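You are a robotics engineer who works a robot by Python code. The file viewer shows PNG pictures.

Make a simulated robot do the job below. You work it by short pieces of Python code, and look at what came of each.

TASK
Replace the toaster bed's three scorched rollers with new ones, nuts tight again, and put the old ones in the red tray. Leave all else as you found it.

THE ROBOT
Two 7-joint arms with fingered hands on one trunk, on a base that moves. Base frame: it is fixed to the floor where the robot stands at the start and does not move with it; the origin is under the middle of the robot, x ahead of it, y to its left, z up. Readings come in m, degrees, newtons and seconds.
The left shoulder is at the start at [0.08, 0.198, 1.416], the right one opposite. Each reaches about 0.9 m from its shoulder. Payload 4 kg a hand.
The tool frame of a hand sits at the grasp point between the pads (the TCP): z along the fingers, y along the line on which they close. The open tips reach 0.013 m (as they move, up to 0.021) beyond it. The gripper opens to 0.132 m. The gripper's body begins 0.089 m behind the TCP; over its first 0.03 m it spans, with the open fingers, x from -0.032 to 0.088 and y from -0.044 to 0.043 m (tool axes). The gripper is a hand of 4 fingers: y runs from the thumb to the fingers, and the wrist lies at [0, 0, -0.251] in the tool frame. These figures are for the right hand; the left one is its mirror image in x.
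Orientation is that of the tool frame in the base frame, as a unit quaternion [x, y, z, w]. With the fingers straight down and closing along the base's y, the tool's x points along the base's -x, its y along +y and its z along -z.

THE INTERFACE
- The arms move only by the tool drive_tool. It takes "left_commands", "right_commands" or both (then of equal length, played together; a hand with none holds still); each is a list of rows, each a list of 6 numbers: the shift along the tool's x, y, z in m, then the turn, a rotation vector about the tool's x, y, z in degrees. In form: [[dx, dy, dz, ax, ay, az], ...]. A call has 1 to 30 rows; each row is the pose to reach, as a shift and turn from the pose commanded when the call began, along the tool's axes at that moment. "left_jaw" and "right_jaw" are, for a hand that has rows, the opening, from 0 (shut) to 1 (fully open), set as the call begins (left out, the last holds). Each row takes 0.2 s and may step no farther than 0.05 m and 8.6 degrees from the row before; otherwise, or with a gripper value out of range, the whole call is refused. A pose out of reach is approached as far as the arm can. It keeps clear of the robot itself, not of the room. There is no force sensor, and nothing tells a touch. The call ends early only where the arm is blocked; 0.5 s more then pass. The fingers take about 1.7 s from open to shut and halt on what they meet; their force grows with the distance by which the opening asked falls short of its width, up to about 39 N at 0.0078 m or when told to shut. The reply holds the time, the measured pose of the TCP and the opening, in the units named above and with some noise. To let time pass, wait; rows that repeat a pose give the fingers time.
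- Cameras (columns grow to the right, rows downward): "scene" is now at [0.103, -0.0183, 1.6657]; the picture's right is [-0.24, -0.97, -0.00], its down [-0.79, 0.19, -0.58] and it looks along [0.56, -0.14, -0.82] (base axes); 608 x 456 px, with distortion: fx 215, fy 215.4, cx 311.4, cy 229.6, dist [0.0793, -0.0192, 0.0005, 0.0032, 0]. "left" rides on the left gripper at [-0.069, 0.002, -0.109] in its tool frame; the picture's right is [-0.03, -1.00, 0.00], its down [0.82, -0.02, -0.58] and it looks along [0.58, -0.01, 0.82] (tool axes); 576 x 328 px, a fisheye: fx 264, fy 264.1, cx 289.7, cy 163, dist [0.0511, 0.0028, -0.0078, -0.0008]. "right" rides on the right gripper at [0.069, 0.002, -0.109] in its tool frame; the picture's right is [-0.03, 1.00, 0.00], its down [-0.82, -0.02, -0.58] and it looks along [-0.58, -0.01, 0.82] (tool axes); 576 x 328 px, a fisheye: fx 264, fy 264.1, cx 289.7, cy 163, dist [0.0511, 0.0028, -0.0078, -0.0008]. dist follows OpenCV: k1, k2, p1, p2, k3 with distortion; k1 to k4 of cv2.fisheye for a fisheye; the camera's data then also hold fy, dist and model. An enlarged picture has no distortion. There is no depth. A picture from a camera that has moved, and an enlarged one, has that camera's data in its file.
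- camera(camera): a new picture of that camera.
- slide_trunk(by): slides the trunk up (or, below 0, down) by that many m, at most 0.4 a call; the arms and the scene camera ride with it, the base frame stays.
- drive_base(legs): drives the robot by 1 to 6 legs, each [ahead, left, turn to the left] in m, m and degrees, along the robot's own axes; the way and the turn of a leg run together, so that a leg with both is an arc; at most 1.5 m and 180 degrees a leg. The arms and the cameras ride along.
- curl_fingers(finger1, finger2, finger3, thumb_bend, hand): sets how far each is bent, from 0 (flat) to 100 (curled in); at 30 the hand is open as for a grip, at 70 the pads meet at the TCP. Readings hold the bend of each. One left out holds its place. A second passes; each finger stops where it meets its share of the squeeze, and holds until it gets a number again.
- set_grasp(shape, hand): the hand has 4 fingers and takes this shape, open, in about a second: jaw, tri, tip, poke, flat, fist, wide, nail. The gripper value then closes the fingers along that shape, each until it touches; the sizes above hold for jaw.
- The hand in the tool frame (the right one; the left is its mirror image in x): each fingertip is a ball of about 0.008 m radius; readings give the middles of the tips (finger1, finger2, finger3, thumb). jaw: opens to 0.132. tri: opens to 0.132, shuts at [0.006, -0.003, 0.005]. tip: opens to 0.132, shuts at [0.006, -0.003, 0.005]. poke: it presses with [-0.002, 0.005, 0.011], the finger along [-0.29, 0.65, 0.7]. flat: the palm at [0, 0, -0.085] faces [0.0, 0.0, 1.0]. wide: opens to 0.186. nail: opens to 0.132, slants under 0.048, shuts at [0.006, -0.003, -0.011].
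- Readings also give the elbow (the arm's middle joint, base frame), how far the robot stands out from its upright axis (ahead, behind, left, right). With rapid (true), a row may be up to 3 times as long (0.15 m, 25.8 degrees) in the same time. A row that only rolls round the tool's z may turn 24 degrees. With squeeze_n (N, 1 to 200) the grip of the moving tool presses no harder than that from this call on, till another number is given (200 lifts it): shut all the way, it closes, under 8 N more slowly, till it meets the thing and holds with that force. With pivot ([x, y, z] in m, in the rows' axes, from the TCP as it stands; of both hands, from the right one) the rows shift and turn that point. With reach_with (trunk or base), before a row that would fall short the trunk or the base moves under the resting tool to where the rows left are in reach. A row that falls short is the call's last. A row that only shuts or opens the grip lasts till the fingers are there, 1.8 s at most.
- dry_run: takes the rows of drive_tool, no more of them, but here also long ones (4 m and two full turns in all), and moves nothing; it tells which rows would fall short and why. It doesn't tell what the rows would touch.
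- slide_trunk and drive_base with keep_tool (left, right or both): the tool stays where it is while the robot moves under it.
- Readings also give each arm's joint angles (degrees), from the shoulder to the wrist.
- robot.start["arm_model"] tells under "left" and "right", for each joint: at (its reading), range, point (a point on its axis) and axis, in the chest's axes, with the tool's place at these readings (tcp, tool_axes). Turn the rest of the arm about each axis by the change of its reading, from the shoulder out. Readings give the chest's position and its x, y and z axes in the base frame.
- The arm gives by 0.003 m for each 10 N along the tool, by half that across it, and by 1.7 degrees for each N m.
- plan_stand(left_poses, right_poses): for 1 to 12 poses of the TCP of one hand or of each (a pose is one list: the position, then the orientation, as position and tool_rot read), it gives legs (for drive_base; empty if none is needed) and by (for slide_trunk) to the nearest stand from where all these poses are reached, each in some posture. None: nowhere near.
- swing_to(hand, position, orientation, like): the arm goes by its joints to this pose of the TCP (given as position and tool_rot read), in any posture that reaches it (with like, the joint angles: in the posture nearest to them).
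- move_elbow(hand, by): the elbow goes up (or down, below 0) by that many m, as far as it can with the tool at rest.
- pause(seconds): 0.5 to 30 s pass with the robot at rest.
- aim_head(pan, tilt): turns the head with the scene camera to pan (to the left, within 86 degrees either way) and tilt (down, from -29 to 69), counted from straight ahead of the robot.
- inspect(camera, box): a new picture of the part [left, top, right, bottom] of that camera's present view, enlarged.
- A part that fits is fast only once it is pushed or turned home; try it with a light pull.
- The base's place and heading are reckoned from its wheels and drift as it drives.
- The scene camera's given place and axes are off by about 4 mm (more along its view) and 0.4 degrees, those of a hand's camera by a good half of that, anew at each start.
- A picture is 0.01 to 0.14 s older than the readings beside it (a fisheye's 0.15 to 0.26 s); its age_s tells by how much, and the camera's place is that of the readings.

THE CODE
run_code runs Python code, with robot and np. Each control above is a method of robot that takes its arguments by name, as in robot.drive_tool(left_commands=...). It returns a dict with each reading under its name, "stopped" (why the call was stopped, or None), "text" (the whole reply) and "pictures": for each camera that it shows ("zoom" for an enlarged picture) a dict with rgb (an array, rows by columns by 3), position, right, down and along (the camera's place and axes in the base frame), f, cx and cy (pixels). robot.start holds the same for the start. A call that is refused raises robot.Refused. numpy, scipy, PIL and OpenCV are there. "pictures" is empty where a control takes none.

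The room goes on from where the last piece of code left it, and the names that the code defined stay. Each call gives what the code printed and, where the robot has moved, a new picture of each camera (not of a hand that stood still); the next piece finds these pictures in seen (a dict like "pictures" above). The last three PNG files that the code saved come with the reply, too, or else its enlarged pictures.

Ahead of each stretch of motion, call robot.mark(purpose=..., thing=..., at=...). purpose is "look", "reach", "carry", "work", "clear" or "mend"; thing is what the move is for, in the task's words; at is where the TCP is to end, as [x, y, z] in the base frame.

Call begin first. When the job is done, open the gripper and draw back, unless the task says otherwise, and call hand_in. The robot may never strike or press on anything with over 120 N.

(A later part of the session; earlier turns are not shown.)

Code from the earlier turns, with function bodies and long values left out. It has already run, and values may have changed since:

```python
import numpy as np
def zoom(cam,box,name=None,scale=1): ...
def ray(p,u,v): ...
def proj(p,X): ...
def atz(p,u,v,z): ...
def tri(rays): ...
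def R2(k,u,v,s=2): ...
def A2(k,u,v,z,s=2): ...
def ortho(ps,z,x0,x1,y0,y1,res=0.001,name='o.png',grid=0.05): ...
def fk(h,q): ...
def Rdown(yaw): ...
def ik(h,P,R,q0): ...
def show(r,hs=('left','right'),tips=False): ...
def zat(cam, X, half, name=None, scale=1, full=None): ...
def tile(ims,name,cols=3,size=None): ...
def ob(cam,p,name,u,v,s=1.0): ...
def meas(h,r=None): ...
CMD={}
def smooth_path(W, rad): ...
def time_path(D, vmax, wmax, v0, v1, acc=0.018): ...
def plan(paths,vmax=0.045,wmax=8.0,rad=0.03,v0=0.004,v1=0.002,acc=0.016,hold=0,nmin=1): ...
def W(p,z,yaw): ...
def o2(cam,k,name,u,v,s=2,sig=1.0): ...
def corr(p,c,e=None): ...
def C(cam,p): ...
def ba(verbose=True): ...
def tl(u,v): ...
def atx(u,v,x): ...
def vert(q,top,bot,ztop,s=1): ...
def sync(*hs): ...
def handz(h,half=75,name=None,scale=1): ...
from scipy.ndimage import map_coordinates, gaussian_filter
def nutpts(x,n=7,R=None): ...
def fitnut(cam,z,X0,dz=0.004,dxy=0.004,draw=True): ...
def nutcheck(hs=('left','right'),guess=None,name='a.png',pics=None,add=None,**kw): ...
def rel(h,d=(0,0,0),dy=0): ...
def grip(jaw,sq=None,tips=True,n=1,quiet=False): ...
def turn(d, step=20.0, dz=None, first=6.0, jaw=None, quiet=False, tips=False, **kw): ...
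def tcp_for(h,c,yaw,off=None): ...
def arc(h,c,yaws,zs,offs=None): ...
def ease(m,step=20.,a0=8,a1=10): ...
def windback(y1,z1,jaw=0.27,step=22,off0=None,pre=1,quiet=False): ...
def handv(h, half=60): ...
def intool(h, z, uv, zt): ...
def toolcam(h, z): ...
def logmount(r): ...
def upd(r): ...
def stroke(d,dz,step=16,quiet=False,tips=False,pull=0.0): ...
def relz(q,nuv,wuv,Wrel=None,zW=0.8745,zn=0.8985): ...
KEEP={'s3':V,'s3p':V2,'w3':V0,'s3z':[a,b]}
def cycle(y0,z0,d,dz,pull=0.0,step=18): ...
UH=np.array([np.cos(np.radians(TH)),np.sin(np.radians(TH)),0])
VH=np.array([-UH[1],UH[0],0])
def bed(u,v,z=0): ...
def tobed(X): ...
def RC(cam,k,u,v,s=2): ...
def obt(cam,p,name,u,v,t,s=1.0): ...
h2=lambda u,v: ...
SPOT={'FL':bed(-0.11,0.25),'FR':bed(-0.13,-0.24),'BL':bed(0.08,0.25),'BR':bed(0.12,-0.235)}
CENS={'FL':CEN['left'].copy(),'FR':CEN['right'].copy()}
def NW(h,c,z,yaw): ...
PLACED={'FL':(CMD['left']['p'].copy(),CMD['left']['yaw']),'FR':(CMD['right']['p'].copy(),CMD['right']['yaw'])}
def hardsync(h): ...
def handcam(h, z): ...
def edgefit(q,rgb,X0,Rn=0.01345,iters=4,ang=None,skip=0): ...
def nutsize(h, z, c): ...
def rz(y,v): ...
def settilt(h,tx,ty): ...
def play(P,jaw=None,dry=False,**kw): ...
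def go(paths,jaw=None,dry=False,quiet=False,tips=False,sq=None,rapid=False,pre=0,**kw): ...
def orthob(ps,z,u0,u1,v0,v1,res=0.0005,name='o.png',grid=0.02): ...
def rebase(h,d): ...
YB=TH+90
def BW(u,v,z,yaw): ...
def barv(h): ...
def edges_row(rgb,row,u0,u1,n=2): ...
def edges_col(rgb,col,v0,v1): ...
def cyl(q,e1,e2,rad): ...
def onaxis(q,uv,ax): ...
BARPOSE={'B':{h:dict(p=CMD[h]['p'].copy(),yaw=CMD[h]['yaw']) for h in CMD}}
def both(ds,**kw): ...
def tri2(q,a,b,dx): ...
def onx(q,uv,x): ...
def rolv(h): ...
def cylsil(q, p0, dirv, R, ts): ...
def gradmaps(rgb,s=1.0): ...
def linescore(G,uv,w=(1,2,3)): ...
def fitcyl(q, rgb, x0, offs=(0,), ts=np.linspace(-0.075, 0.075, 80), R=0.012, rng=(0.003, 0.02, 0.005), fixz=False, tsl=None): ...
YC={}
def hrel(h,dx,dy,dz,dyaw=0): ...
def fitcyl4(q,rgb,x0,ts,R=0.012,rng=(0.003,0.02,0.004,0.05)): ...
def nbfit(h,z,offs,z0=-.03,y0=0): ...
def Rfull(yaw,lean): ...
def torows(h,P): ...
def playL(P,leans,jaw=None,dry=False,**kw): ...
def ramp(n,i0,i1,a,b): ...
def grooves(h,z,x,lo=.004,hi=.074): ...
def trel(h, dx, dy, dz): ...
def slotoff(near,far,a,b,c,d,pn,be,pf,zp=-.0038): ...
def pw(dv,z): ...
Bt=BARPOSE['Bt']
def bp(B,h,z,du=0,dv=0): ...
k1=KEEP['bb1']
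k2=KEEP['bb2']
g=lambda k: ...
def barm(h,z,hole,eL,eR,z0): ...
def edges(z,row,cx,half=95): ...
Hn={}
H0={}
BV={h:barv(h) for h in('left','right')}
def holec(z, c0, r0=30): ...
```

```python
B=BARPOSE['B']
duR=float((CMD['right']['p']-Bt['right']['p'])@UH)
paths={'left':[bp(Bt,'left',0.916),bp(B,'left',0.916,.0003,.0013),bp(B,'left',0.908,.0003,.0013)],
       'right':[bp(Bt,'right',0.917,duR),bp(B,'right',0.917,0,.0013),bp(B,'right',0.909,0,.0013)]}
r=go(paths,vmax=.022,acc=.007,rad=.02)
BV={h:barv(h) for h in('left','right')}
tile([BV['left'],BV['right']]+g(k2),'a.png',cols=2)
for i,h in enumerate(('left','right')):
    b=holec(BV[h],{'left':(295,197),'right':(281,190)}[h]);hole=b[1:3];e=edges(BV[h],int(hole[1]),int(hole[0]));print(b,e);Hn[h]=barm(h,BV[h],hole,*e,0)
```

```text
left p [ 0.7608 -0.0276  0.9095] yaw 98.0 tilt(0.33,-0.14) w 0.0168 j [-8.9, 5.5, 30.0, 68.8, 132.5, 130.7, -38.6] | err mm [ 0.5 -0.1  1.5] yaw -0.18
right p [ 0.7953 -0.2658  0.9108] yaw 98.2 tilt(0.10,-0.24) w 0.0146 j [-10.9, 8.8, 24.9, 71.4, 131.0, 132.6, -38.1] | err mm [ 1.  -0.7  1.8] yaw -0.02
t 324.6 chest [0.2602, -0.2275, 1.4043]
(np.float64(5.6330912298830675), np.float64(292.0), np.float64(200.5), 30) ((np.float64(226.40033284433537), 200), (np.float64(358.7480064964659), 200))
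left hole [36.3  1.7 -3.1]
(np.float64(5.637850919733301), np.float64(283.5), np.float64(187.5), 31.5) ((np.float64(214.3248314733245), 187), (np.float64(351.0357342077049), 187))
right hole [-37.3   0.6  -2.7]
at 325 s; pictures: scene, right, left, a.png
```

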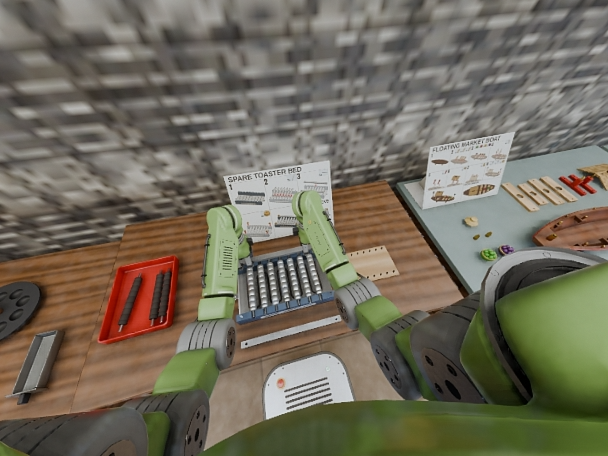

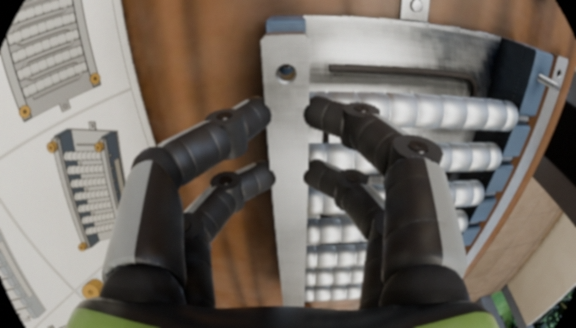

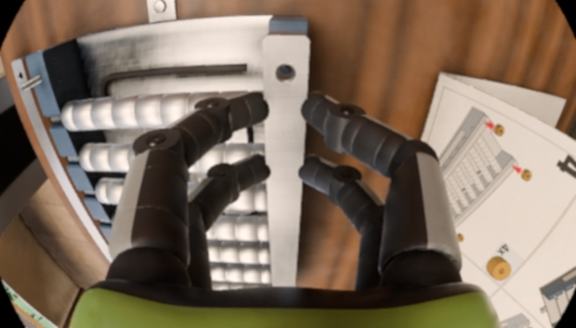

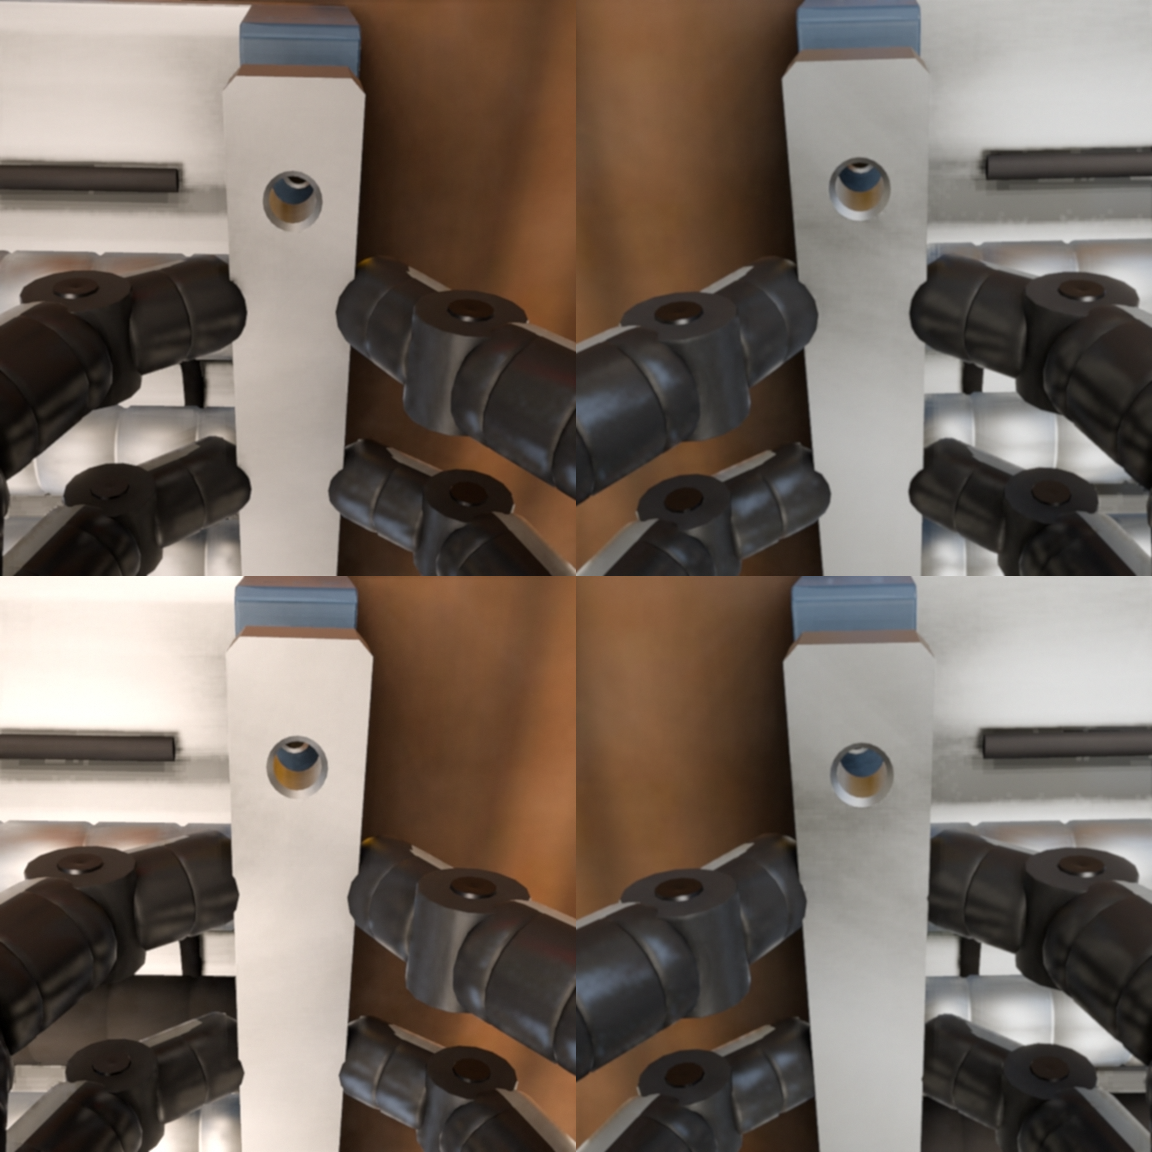

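```python
def rb(h,du,dv,z): p=CMD[h]['p']+du*UH+dv*VH;return [p[0],p[1],z,CMD[h]['yaw']]
r=go({'left':[rb('left',.0009,0,.901),rb('left',.0009,0,.8795)],'right':[rb('right',-.0002,0,.902),rb('right',-.0002,0,.8800)]},vmax=.006,rad=.004)
BV={h:barv(h) for h in('left','right')}
tile([BV['left'],BV['right']]+g(k1),'a.png',cols=2)
```

```text
left p [ 0.7621 -0.0274  0.8827] yaw 98.1 tilt(0.40,0.11) w 0.0165 j [-8.9, 7.3, 25.7, 67.3, 136.7, 124.0, -34.5] | err mm [ 0.9 -0.   3.2] yaw -0.10
right p [ 0.7951 -0.266   0.8839] yaw 98.2 tilt(0.17,-0.15) w 0.0147 j [-10.8, 10.0, 20.8, 70.2, 135.6, 125.6, -33.5] | err mm [ 1.  -0.9  3.9] yaw -0.02
t 325.9 chest [0.2594, -0.229, 1.405]
at 326 s; pictures: scene, right, left, a.png
```

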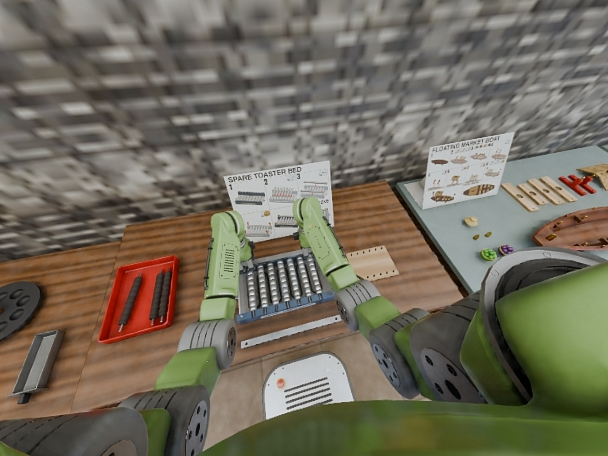

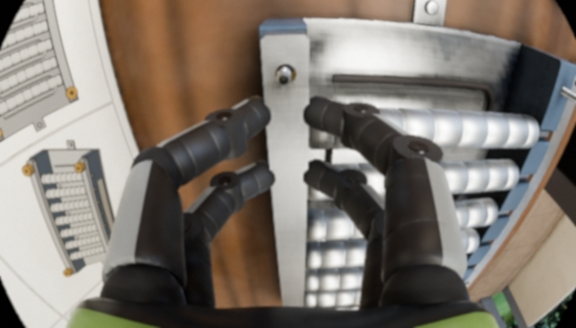

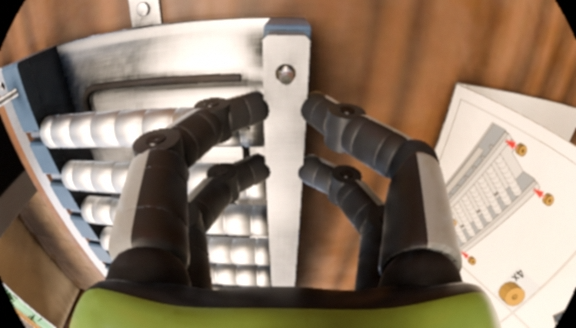

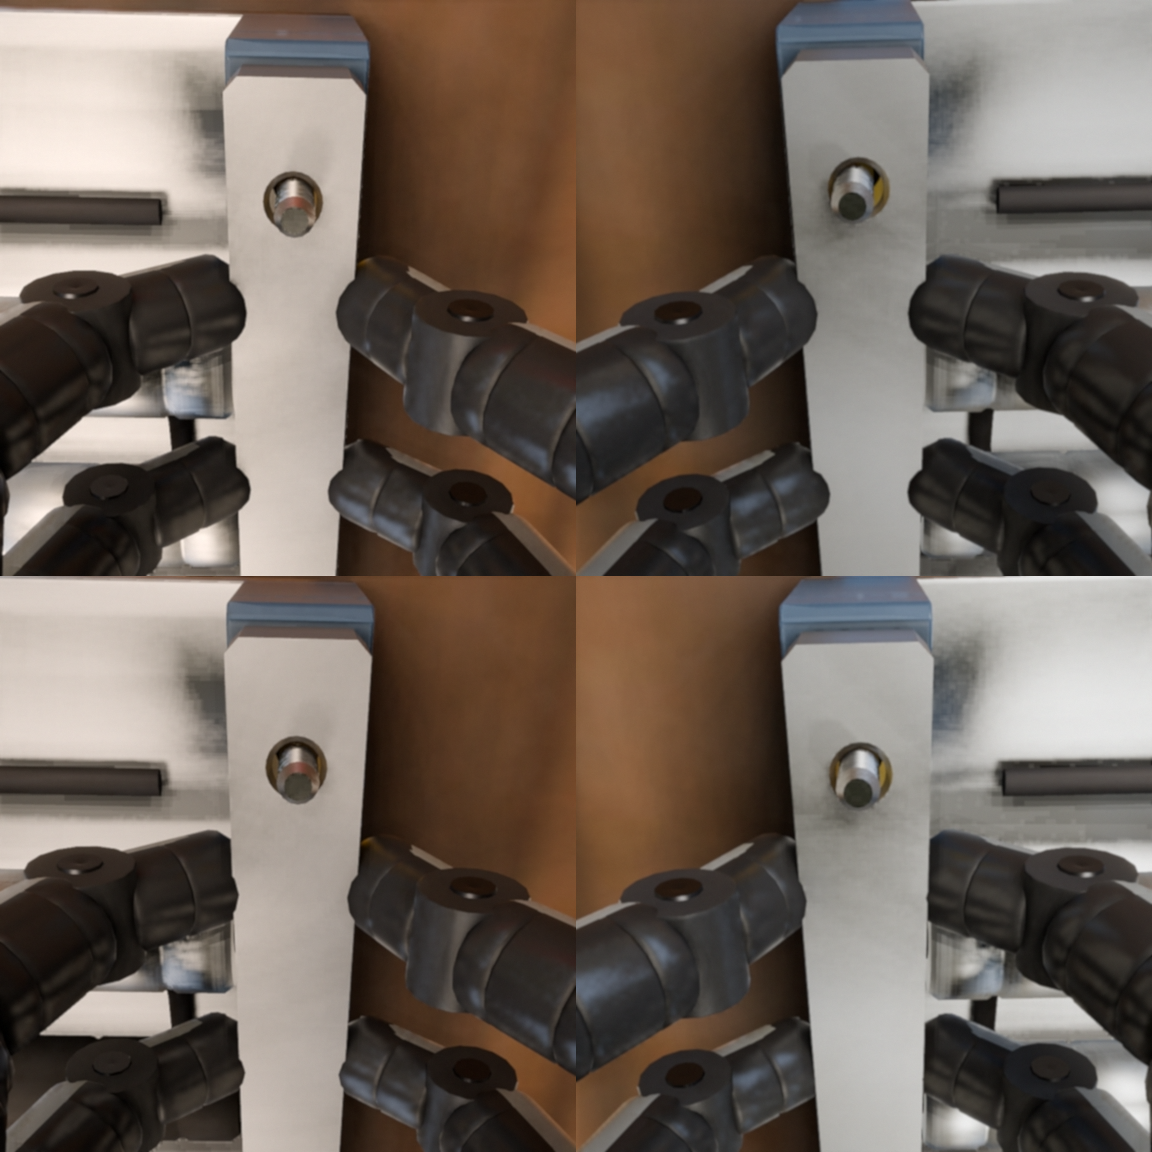

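```python
STUD={}
def hw(h,xy): d=rz(CMD[h]['yaw'],xy);return CMD[h]['p'][:2]+np.array(d[:2])
STUD['BL']=hw('left',(.0366,.0016));STUD['BR']=hw('right',(-.0372,-.0003));print(STUD,CENS)
r=play({'left':np.array([rel('left')]),'right':np.array([rb('right',.0008,0,.8800)])},quiet=True)
robot.mark(purpose='clear',thing='back retaining bar',at=[float(v) for v in rel('right',(0,0,.003))[:3]])
r=play({h:np.array([rel(h,(0,0,.0015)),rel(h,(0,0,.003))]) for h in('left','right')},{'left':.22,'right':.22},quiet=True)
BV={h:barv(h) for h in('left','right')}
Ft=BARPOSE['Ft']
robot.mark(purpose='reach',thing='front retaining bar',at=[float(v) for v in bp(Ft,'right',0.834)[:3]])
paths={h:[rb(h,0,0,.918),bp(Ft,h,0.918),bp(Ft,h,0.858)] for h in('left','right')}
r=go(paths)
BV2={h:barv(h) for h in('left','right')}
tile([BV['left'],BV['right'],BV2['left'],BV2['right']]+g(KEEP['fb2']),'a.png',cols=2)
```

```text
{'BL': array([0.7544, 0.0086]), 'BR': array([ 0.7997, -0.3019])} {'FL': array([ 0.5675, -0.0184]), 'FR': array([ 0.6121, -0.3311]), 'BL': array([0.7569, 0.0071]), 'BR': array([ 0.7996, -0.3013])}
left p [ 0.496  -0.0663  0.8583] yaw 98.2 tilt(0.41,-0.05) w 0.0303 j [-21.7, -39.8, 25.2, 113.0, 138.3, 121.3, -19.9] | err mm [1.  0.8 0.3] yaw -0.02
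right p [ 0.5308 -0.3043  0.8569] yaw 98.2 tilt(0.00,-0.00) w 0.0288 j [-24.7, -34.7, 18.7, 116.0, 136.5, 124.4, -18.8] | err mm [ 0.6  0.2 -1.1] yaw -0.02
t 330.9 chest [0.2583, -0.2271, 1.4013]
at 331 s; pictures: scene, right, left, a.png
```

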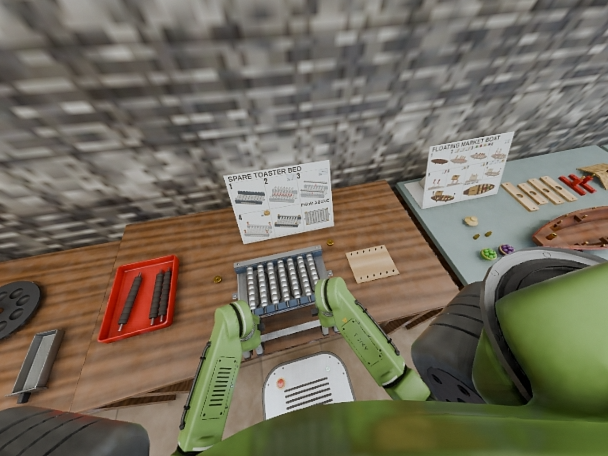

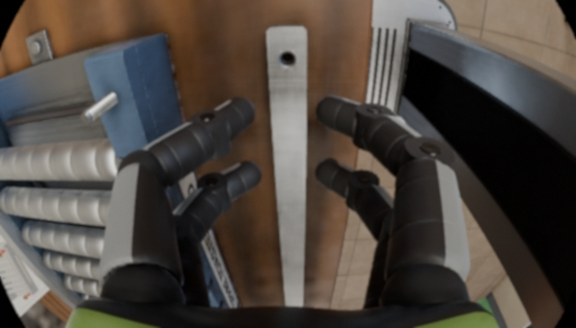

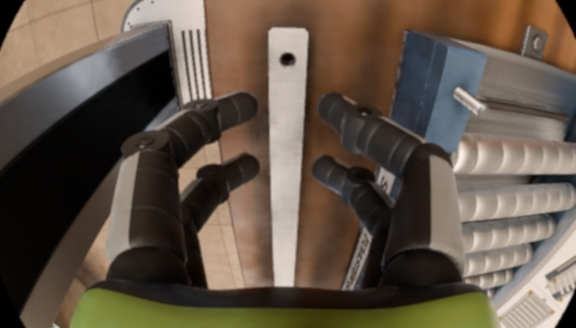

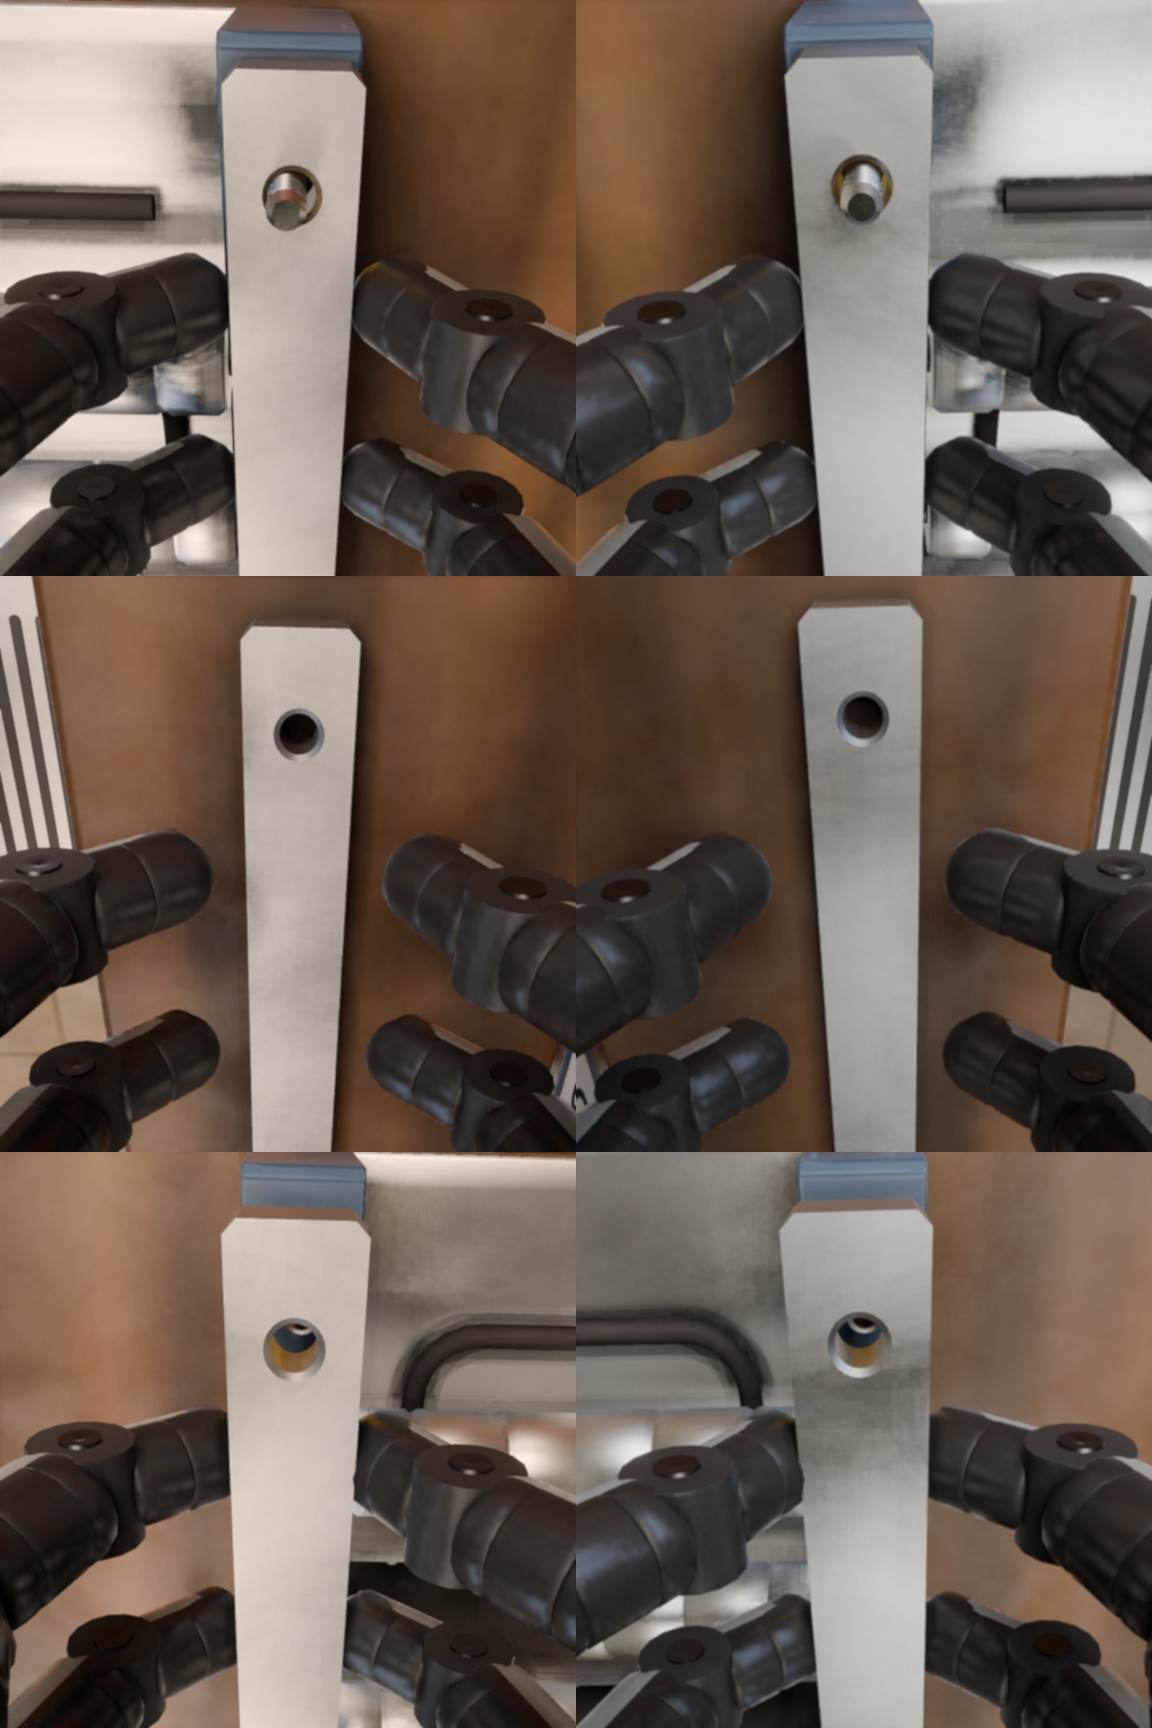

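```python
for i,h in enumerate(('left','right')):
    b=holec(BV2[h],{'left':(299,158),'right':(286,142)}[h],26);hole=b[1:3];e=edges(BV2[h],int(hole[1]),int(hole[0]));Hn[h]=barm(h,BV2[h],hole,*e,-.026)
    z=g(KEEP['fb2'])[i];b=holec(z,{'left':(295,197),'right':(284,193)}[h],31);hole=b[1:3];e=edges(z,int(hole[1]),int(hole[0]));H0[h]=barm(h,z,hole,*e,0)
r=go({h:[hrel(h,0,0,max(Hn[h][2]+.0012,-.027))] for h in('left','right')})
r=grip({'left':0,'right':0},sq=25,n=2)
BV={h:barv(h) for h in('left','right')}
tile([BV['left'],BV['right']],'a.png',cols=2)
for i,h in enumerate(('left','right')):
    b=holec(BV[h],{'left':(295,197),'right':(283,188)}[h]);hole=b[1:3];e=edges(BV[h],int(hole[1]),int(hole[0]));Hn[h]=barm(h,BV[h],hole,*e,0)
```

```text
left hole [ 36.8   1.1 -27. ]
left hole [37.9  1.3  1.3]
right hole [-38.7   1.4 -26.2]
right hole [-38.    0.6   1.4]
left p [ 0.4968 -0.0686  0.8348] yaw 98.2 tilt(0.35,-0.30) w 0.0307 j [-21.9, -37.9, 22.0, 110.3, 141.7, 115.4, -16.5] | err mm [ 1.8 -1.5  2.6] yaw -0.02
right p [ 0.5303 -0.3041  0.8335] yaw 98.2 tilt(0.00,-0.00) w 0.0288 j [-24.8, -33.2, 15.7, 113.4, 140.2, 118.1, -15.1] | err mm [0.1 0.4 0.5] yaw -0.02
t 332.0 chest [0.256, -0.2281, 1.4004]
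left p [ 0.4969 -0.0686  0.8344] yaw 98.0 tilt(0.50,-0.13) w 0.0164 j [-21.9, -37.9, 21.9, 110.4, 141.8, 115.3, -16.3] | err mm [ 1.9 -1.5  2.2] yaw -0.18
    tips [[-0.0178, 0.016, 0.0034], [0.0185, 0.0157, 0.0042], [0.0179, -0.0137, 0.005], [-0.0188, -0.0141, 0.0038]] bend [66.0, 66.0, 67.0, 65.0]
right p [ 0.531  -0.3046  0.8341] yaw 98.2 tilt(0.08,0.09) w 0.0155 j [-24.9, -33.1, 15.7, 113.4, 140.2, 118.0, -14.9] | err mm [ 0.8 -0.1  1.1] yaw -0.02
    tips [[0.0179, 0.016, 0.0055], [-0.0181, 0.0158, 0.0039], [-0.0179, -0.0139, 0.0041], [0.0192, -0.014, 0.0049]] bend [66.0, 66.0, 67.0, 66.0]
t 333.3 chest [0.2563, -0.2282, 1.4002]
left hole [37.6  1.6 -2.6]
right hole [-38.7   0.5  -2.1]
at 333 s; pictures: scene, right, left, a.png
```

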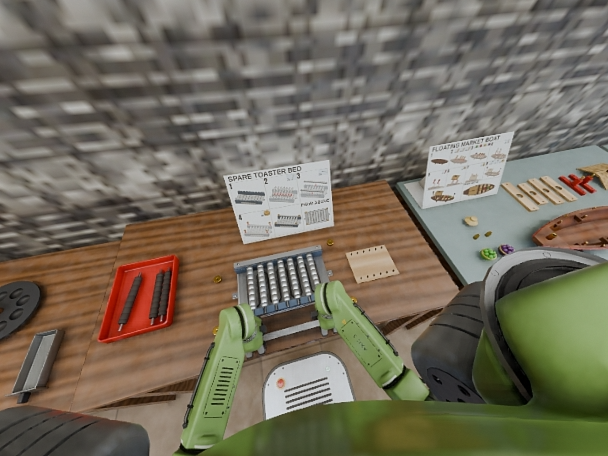

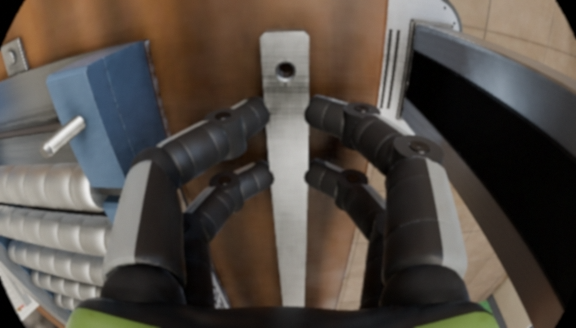

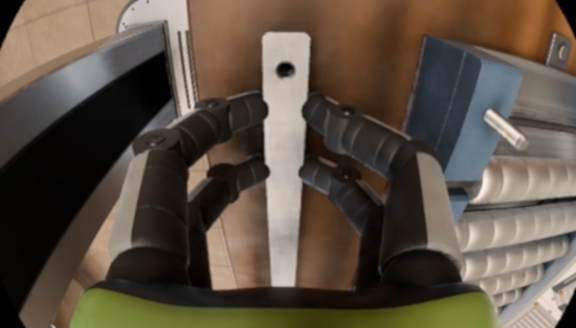

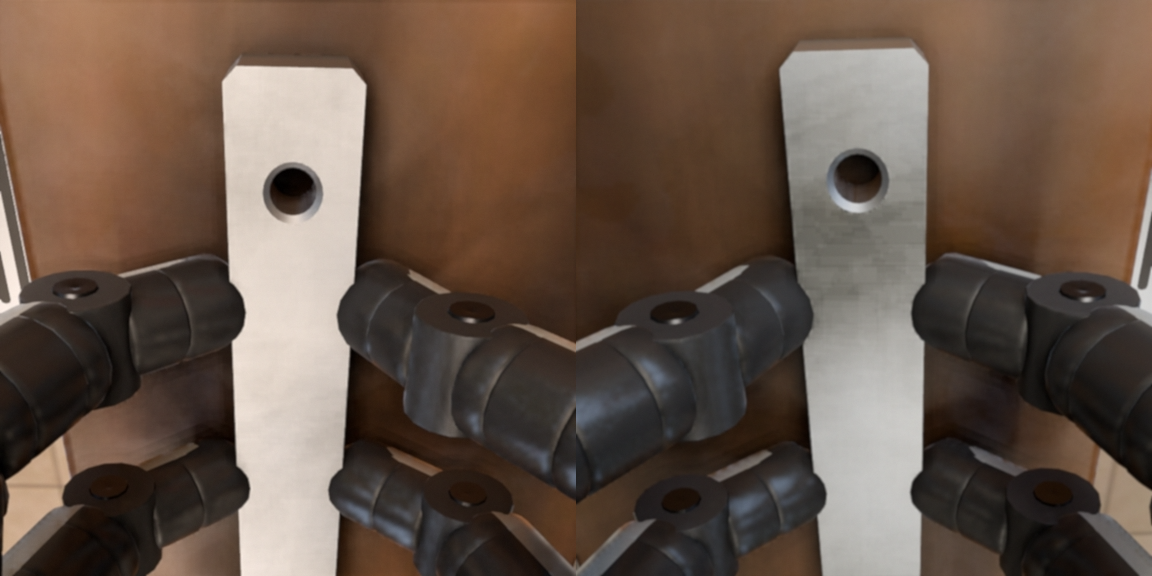

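```python
F=BARPOSE['F']
robot.mark(purpose='carry',thing='front retaining bar',at=[float(v) for v in bp(F,'right',0.882)[:3]])
paths={'left':[rb('left',0,0,0.917),bp(F,'left',0.917,.0003,.0005),bp(F,'left',0.909,.0003,.0005)],
       'right':[rb('right',0,0,0.917),bp(F,'right',0.917,0,.0005),bp(F,'right',0.909,0,.0005)]}
r=go(paths,vmax=.022,acc=.006,rad=.02,v0=.003)
BV={h:barv(h) for h in('left','right')}
tile([BV['left'],BV['right']]+g(KEEP['fb2']),'a.png',cols=2)
for i,h in enumerate(('left','right')):
    b=holec(BV[h],{'left':(295,194),'right':(281,184)}[h]);hole=b[1:3];e=edges(BV[h],int(hole[1]),int(hole[0]));print(b,e);Hn[h]=barm(h,BV[h],hole,*e,0)
```

```text
left p [ 0.5716 -0.0562  0.9089] yaw 98.1 tilt(0.25,-0.06) w 0.0000 j [-15.7, -32.3, 38.5, 102.8, 126.5, 139.4, -37.8] | err mm [-0.8 -0.8 -0.1] yaw -0.10
right p [ 0.6068 -0.2939  0.909 ] yaw 98.0 tilt(0.00,-0.00) w 0.0000 j [-18.0, -27.4, 32.0, 105.8, 123.9, 142.8, -38.1] | err mm [-0.6 -1.   0. ] yaw -0.18
t 336.6 chest [0.2576, -0.2279, 1.4015]
(np.float64(1.795848888592861), np.float64(287.5), np.float64(177.5), 28.5) ((np.float64(234.34180989707647), 177), (np.float64(346.12094843351946), 177))
left hole [ 33.7   2.9 -26.6]
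(np.float64(2.165316825773893), np.float64(288.5), np.float64(170.0), 28.5) ((np.float64(234.26009586717763), 170), (np.float64(346.8443325533761), 170))
right hole [-33.1   1.1 -28.4]
at 337 s; pictures: scene, right, left, a.png
```

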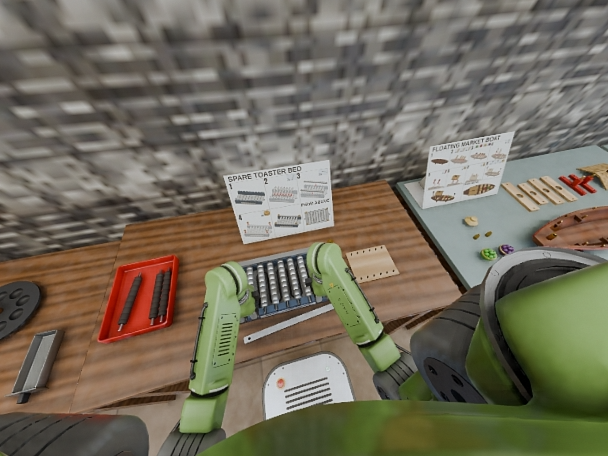

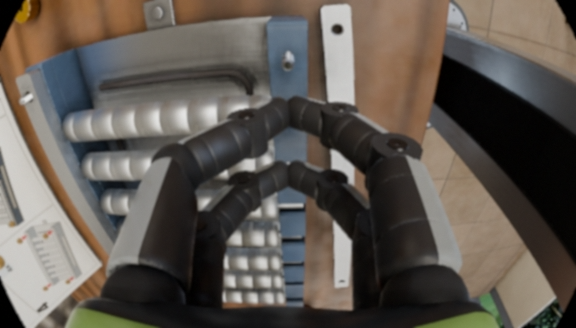

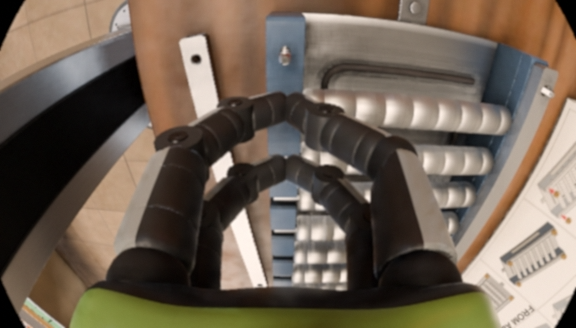

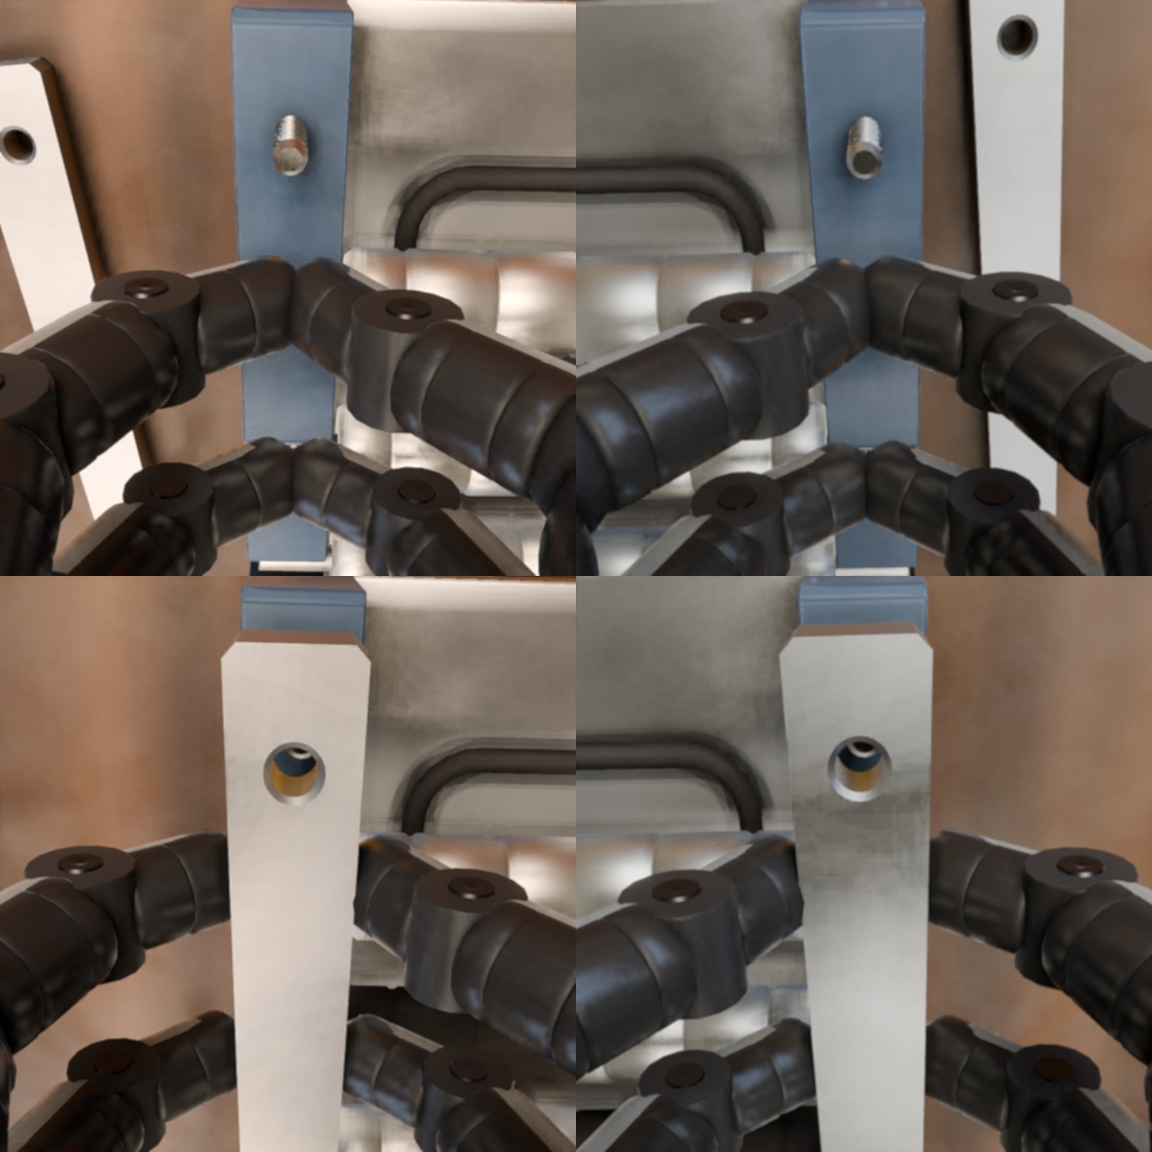

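```python
for k in('bb1','bb2','bb3','fb1','fb2','fb3'):
    print(k)
    for i,h in enumerate(('left','right')):
        z=g(KEEP[k])[i]
        try:
            b=holec(z,{'left':(295,194),'right':(283,192)}[h],31);hole=b[1:3];e=edges(z,int(hole[1]),int(hole[0]));barm(h,z,hole,*e,0)
        except Exception as ex: print(ex)
S=zoom('scene',[190,225,400,383],'s.png',2)
L=zoom('left',[130,10,400,310]);R=zoom('right',[230,0,500,300])
tile([L,R],'a.png')
tile([zoom('left',[235,80,335,135]),zoom('right',[240,85,340,140])],'b.png')
```

```text
bb1
left hole [38.1  1.1 -0.3]
right hole [-37.    0.6   1.5]
bb2
left hole [38.5  0.9 -0.5]
right hole [-36.9   0.9   0.9]
bb3
left hole [38.5  1.  -0.2]
right hole [-37.    0.7   1.7]
fb1
left hole [37.7  1.3  0.1]
right hole [-37.9   0.2   0.9]
fb2
left hole [37.9  1.3  1.3]
right hole [-38.    0.6   1.4]
fb3
left hole [38.2  1.3  1.8]
right hole [-38.2   0.6   1.9]
at 337 s; pictures: s.png, a.png, b.png
```

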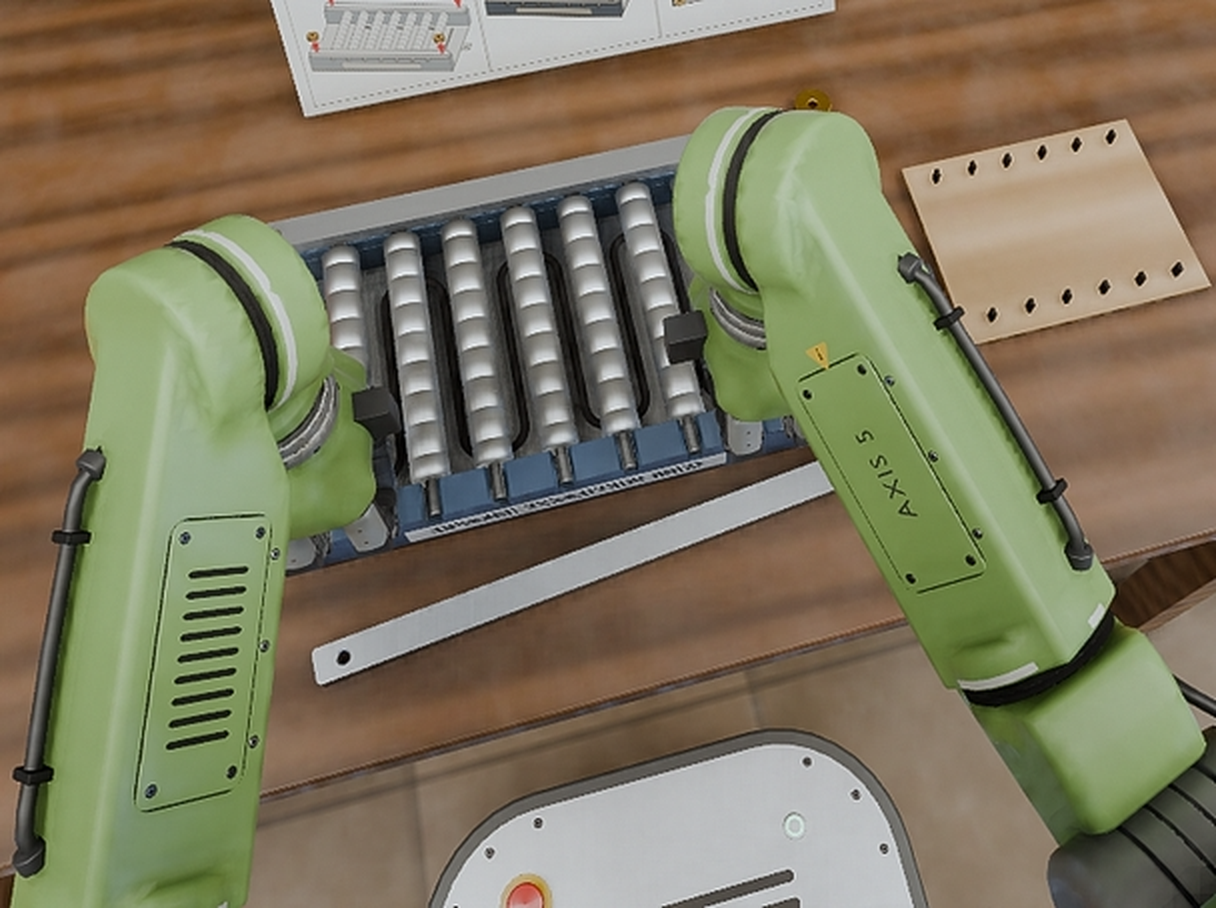

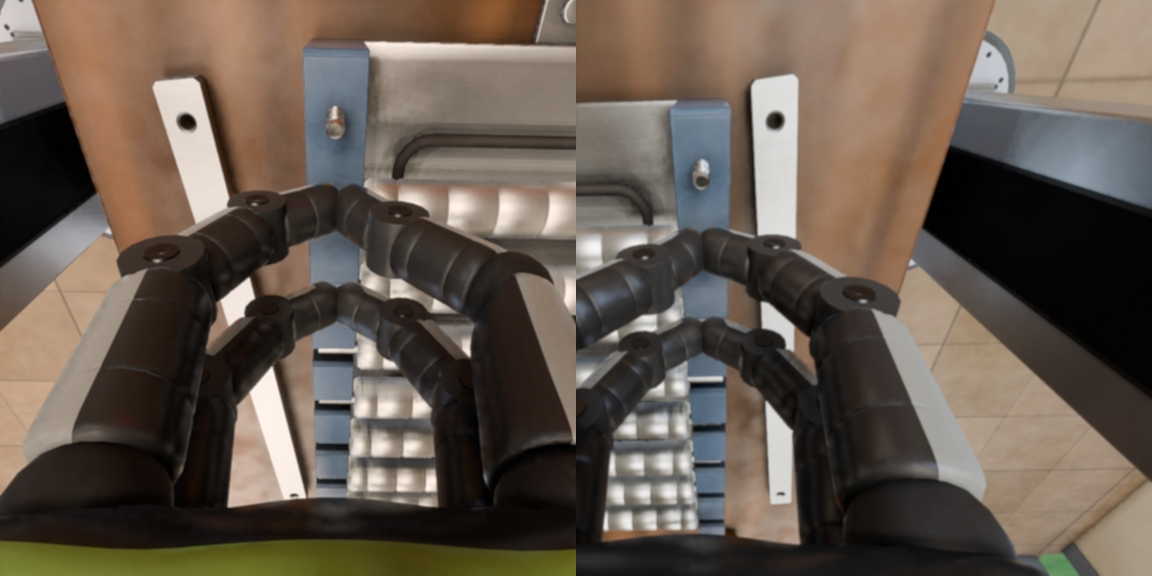

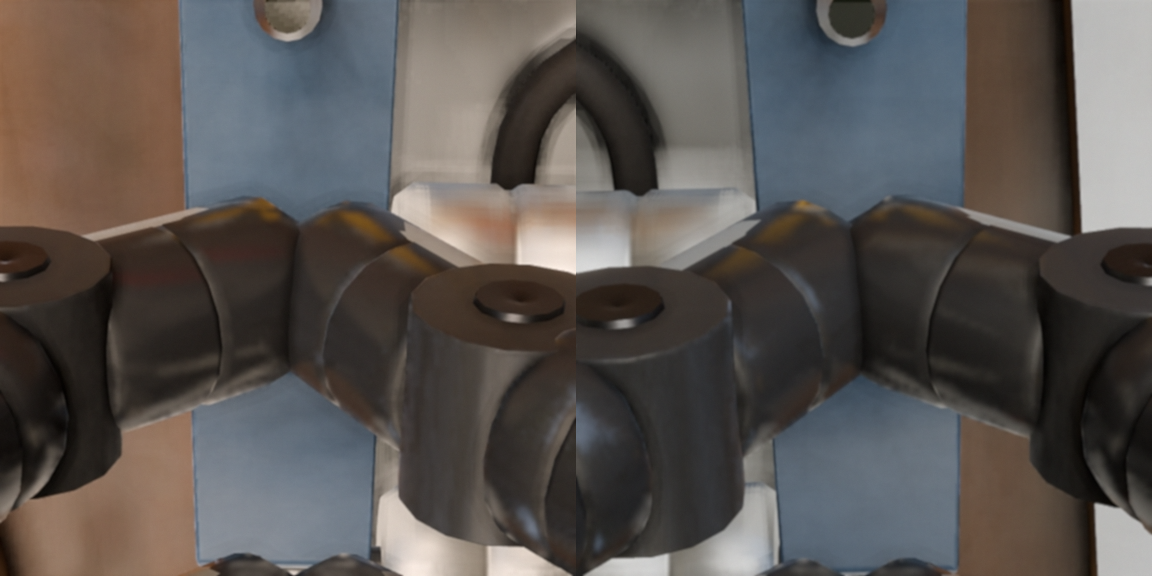

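```python
def wpt(h,z,px,zz):
    q=handcam(h,z);X=atz(q,*px,zz-CMD[h]['p'][2]);d=rz(CMD[h]['yaw'],X[:2]);return np.r_[CMD[h]['p'][:2]+np.array(d[:2]),zz]
HL=wpt('left',L,(186,122),.832);HR=wpt('right',R,(199,120),.832)
print(tobed(HL),tobed(HR),np.linalg.norm(HL-HR))
print('far ends',tobed(wpt('left',L,(294,495),.832)),tobed(wpt('right',R,(204,493),.832)))
STUD['FL']=wpt('left',BV['left'],(291,159),.889)[:2];STUD['FR']=wpt('right',BV['right'],(288,163),.889)[:2];print(STUD,tobed(np.r_[STUD['FL'],0]),tobed(np.r_[STUD['FR'],0]))
d=HL-HR;YBAR=np.degrees(np.arctan2(d[1],d[0]));print(YBAR)
a=robot.camera(camera='right')['pictures']['right'];print(proj(a,bed(-.129,-.237,.835)),SPOT if 'SPOT' in globals() else None,PLACED if 'PLACED' in globals() else None)
zoom('right',[270,0,400,60],'a.png')
```

```text
[-0.1632  0.1474  0.832 ] [-0.1286 -0.1679  0.832 ] 0.3171693593953404
far ends [-0.1294 -0.1575  0.832 ] [-0.1616  0.1437  0.832 ]
{'BL': array([0.7544, 0.0086]), 'BR': array([ 0.7997, -0.3019]), 'FL': array([ 0.5648, -0.0178]), 'FR': array([ 0.6115, -0.3291])} [-0.0969  0.1589  0.    ] [-0.0951 -0.1559  0.    ]
104.47570560675989
[[343.174  -76.2319]] {'FL': array([0.5388, 0.0705, 0.    ]), 'FR': array([ 0.589 , -0.4173,  0.    ]), 'BL': array([0.7268, 0.0977, 0.    ]), 'BR': array([ 0.8501, -0.3715,  0.    ])} {'FL': (array([0.5363, 0.0884, 0.836 ]), 98.0), 'FR': (array([ 0.5915, -0.4351,  0.836 ]), 98.0), 'BL': (array([0.7235, 0.1173, 0.8369]), 98), 'BR': (array([ 0.8521, -0.3898,  0.8376]), 98)}
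at 337 s; pictures: a.png
```

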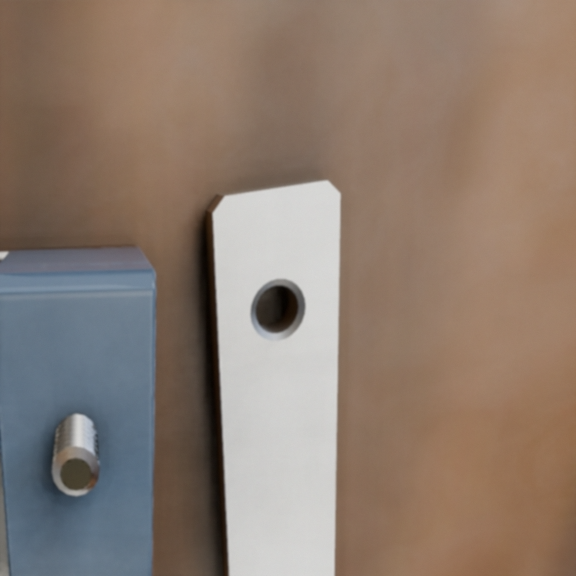

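```python
a=robot.camera(camera='left')['pictures']['left'];q=handcam('left',a)
def atx(q,u,v,x):
    A=atz(q,u,v,0.0);o=np.array(q['position']);d=A-o;return o+d*(x-o[0])/d[0]
print('open .22 (earlier picture)')
for p in[(335,92),(380,108),(430,140),(447,150),(455,180),(461,220),(465,262)]: print(p,np.round(atx(q,*p,0.020)*1000,1))
for p in[(240,91),(190,103),(140,133),(122,148),(114,180),(108,220),(105,255)]: print(p,np.round(atx(q,*p,0.020)*1000,1))
print('hubs',np.round(atx(q,367,113,0.027)*1000,1),np.round(atx(q,200,104,0.027)*1000,1),np.round(atx(q,143,143,0.028)*1000,1))
print('closed hubs',np.round(atx(q,323,111,0.027)*1000,1),np.round(atx(q,233,104,0.027)*1000,1))
```

```text
open .22 (earlier picture)
(335, 92) [ 20.  -25.5 -26.4]
(380, 108) [ 20.  -45.5  -6.7]
(430, 140) [ 20.  -58.9  23.9]
(447, 150) [ 20.  -63.4  31.3]
(455, 180) [ 20.  -56.3  50.6]
(461, 220) [ 20.  -48.6  68.7]
(465, 262) [ 20.  -42.7  82.4]
(240, 91) [ 20.   26.6 -24.5]
(190, 103) [20.  49.6 -7.9]
(140, 133) [20.  62.  23.2]
(122, 148) [20.  64.2 35. ]
(114, 180) [20.  56.2 54.4]
(108, 220) [20.  48.5 71.3]
(105, 255) [20.  43.3 82.4]
hubs [ 27.  -31.4  16.6] [27.  37.6 10.7] [28.  47.2 44.6]
closed hubs [ 27.  -13.4  16.7] [27.  23.1 11.1]
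at 337 s; pictures: none, as the robot has not moved
```

```python
robot.mark(purpose='mend',thing='front retaining bar',at=[float(v) for v in bed(-.172,.122,.836)])
r=robot.set_grasp(shape='nail',hand='right');print(r['text'][:1500])
e=(HL-HR)/np.linalg.norm(HL-HR);nrm=np.array([-e[1],e[0],0])   # toward the robot
G=HL-0.028*e
TL=G+nrm*(0.0105-YC['left']);print(tobed(G),tobed(TL))
paths={'left':[[TL[0],TL[1],0.909,YBAR],[TL[0],TL[1],0.862,YBAR]],'right':[BW(-.175,-.134,0.909,YB)]}
go(paths,dry=True)
```

```text
time_s: 337.5
left_position: [0.5717, -0.0562, 0.909]
left_tool_rot: [0.755, -0.655, 0.002, -0.001]
left_gripper_width: 0.0
left_shape: jaw
left_bend: [71.0, 71.0, 72.0, 70.0]
left_fingertips: [[-0.0182, 0.0045, 0.0048], [0.0176, 0.0052, 0.0039], [0.0181, -0.0035, 0.0042], [-0.0179, -0.0033, 0.0031]]
left_joint angles: [-15.7, -32.3, 38.5, 102.8, 126.5, 139.4, -37.8]
left_elbow: [0.2686, -0.0179, 1.094]
right_position: [0.6069, -0.2938, 0.9091]
right_tool_rot: [0.755, -0.656, 0.0, 0.0]
right_gripper_width: 0.1225
right_shape: nail
right_bend: [35.0, 34.0, 32.0, 33.0]
right_fingertips: [[0.0181, 0.0652, 0.0091], [-0.0183, 0.0672, 0.0074], [-0.0181, -0.0685, 0.0078], [0.0192, -0.0684, 0.0081]]
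right_joint angles: [-18.0, -27.4, 32.0, 105.8, 123.9, 142.8, -38.1]
right_elbow: [0.34, -0.4268, 1.0878]
trunk travel left (down, up): [-0.814, 0.026]
robot x, y, heading: [0.2559, -0.2312, 8.0]
stands out: [0.417, 0.275, 0.289, 0.29]
chest position: [0.2575, -0.2279, 1.4015]
chest axes: [[0.9901, 0.1407, -0.0008], [-0.1407, 0.9901, 0.0], [0.0008, 0.0001, 1.0]]
head pan, tilt: [-13.8, 54.7]
[-0.1602  0.1196  0.832 ] [-0.1697  0.1185  0.832 ]
5 rows: every row is in reach
left fingertips at the last pose, as now bent (base frame): [[0.489, -0.053, 0.856], [0.498, -0.088, 0.857], [0.507, -0.085, 0.856], [0.498, -0.051, 0.857]]
right fingertips at the last pose, as now bent (base frame): [[0.462, -0.346, 0.903], [0.456, -0.311, 0.903], [0.598, -0.291, 0.903], [0.604, -0.327, 0.903]]
at 338 s; pictures: scene, right
```

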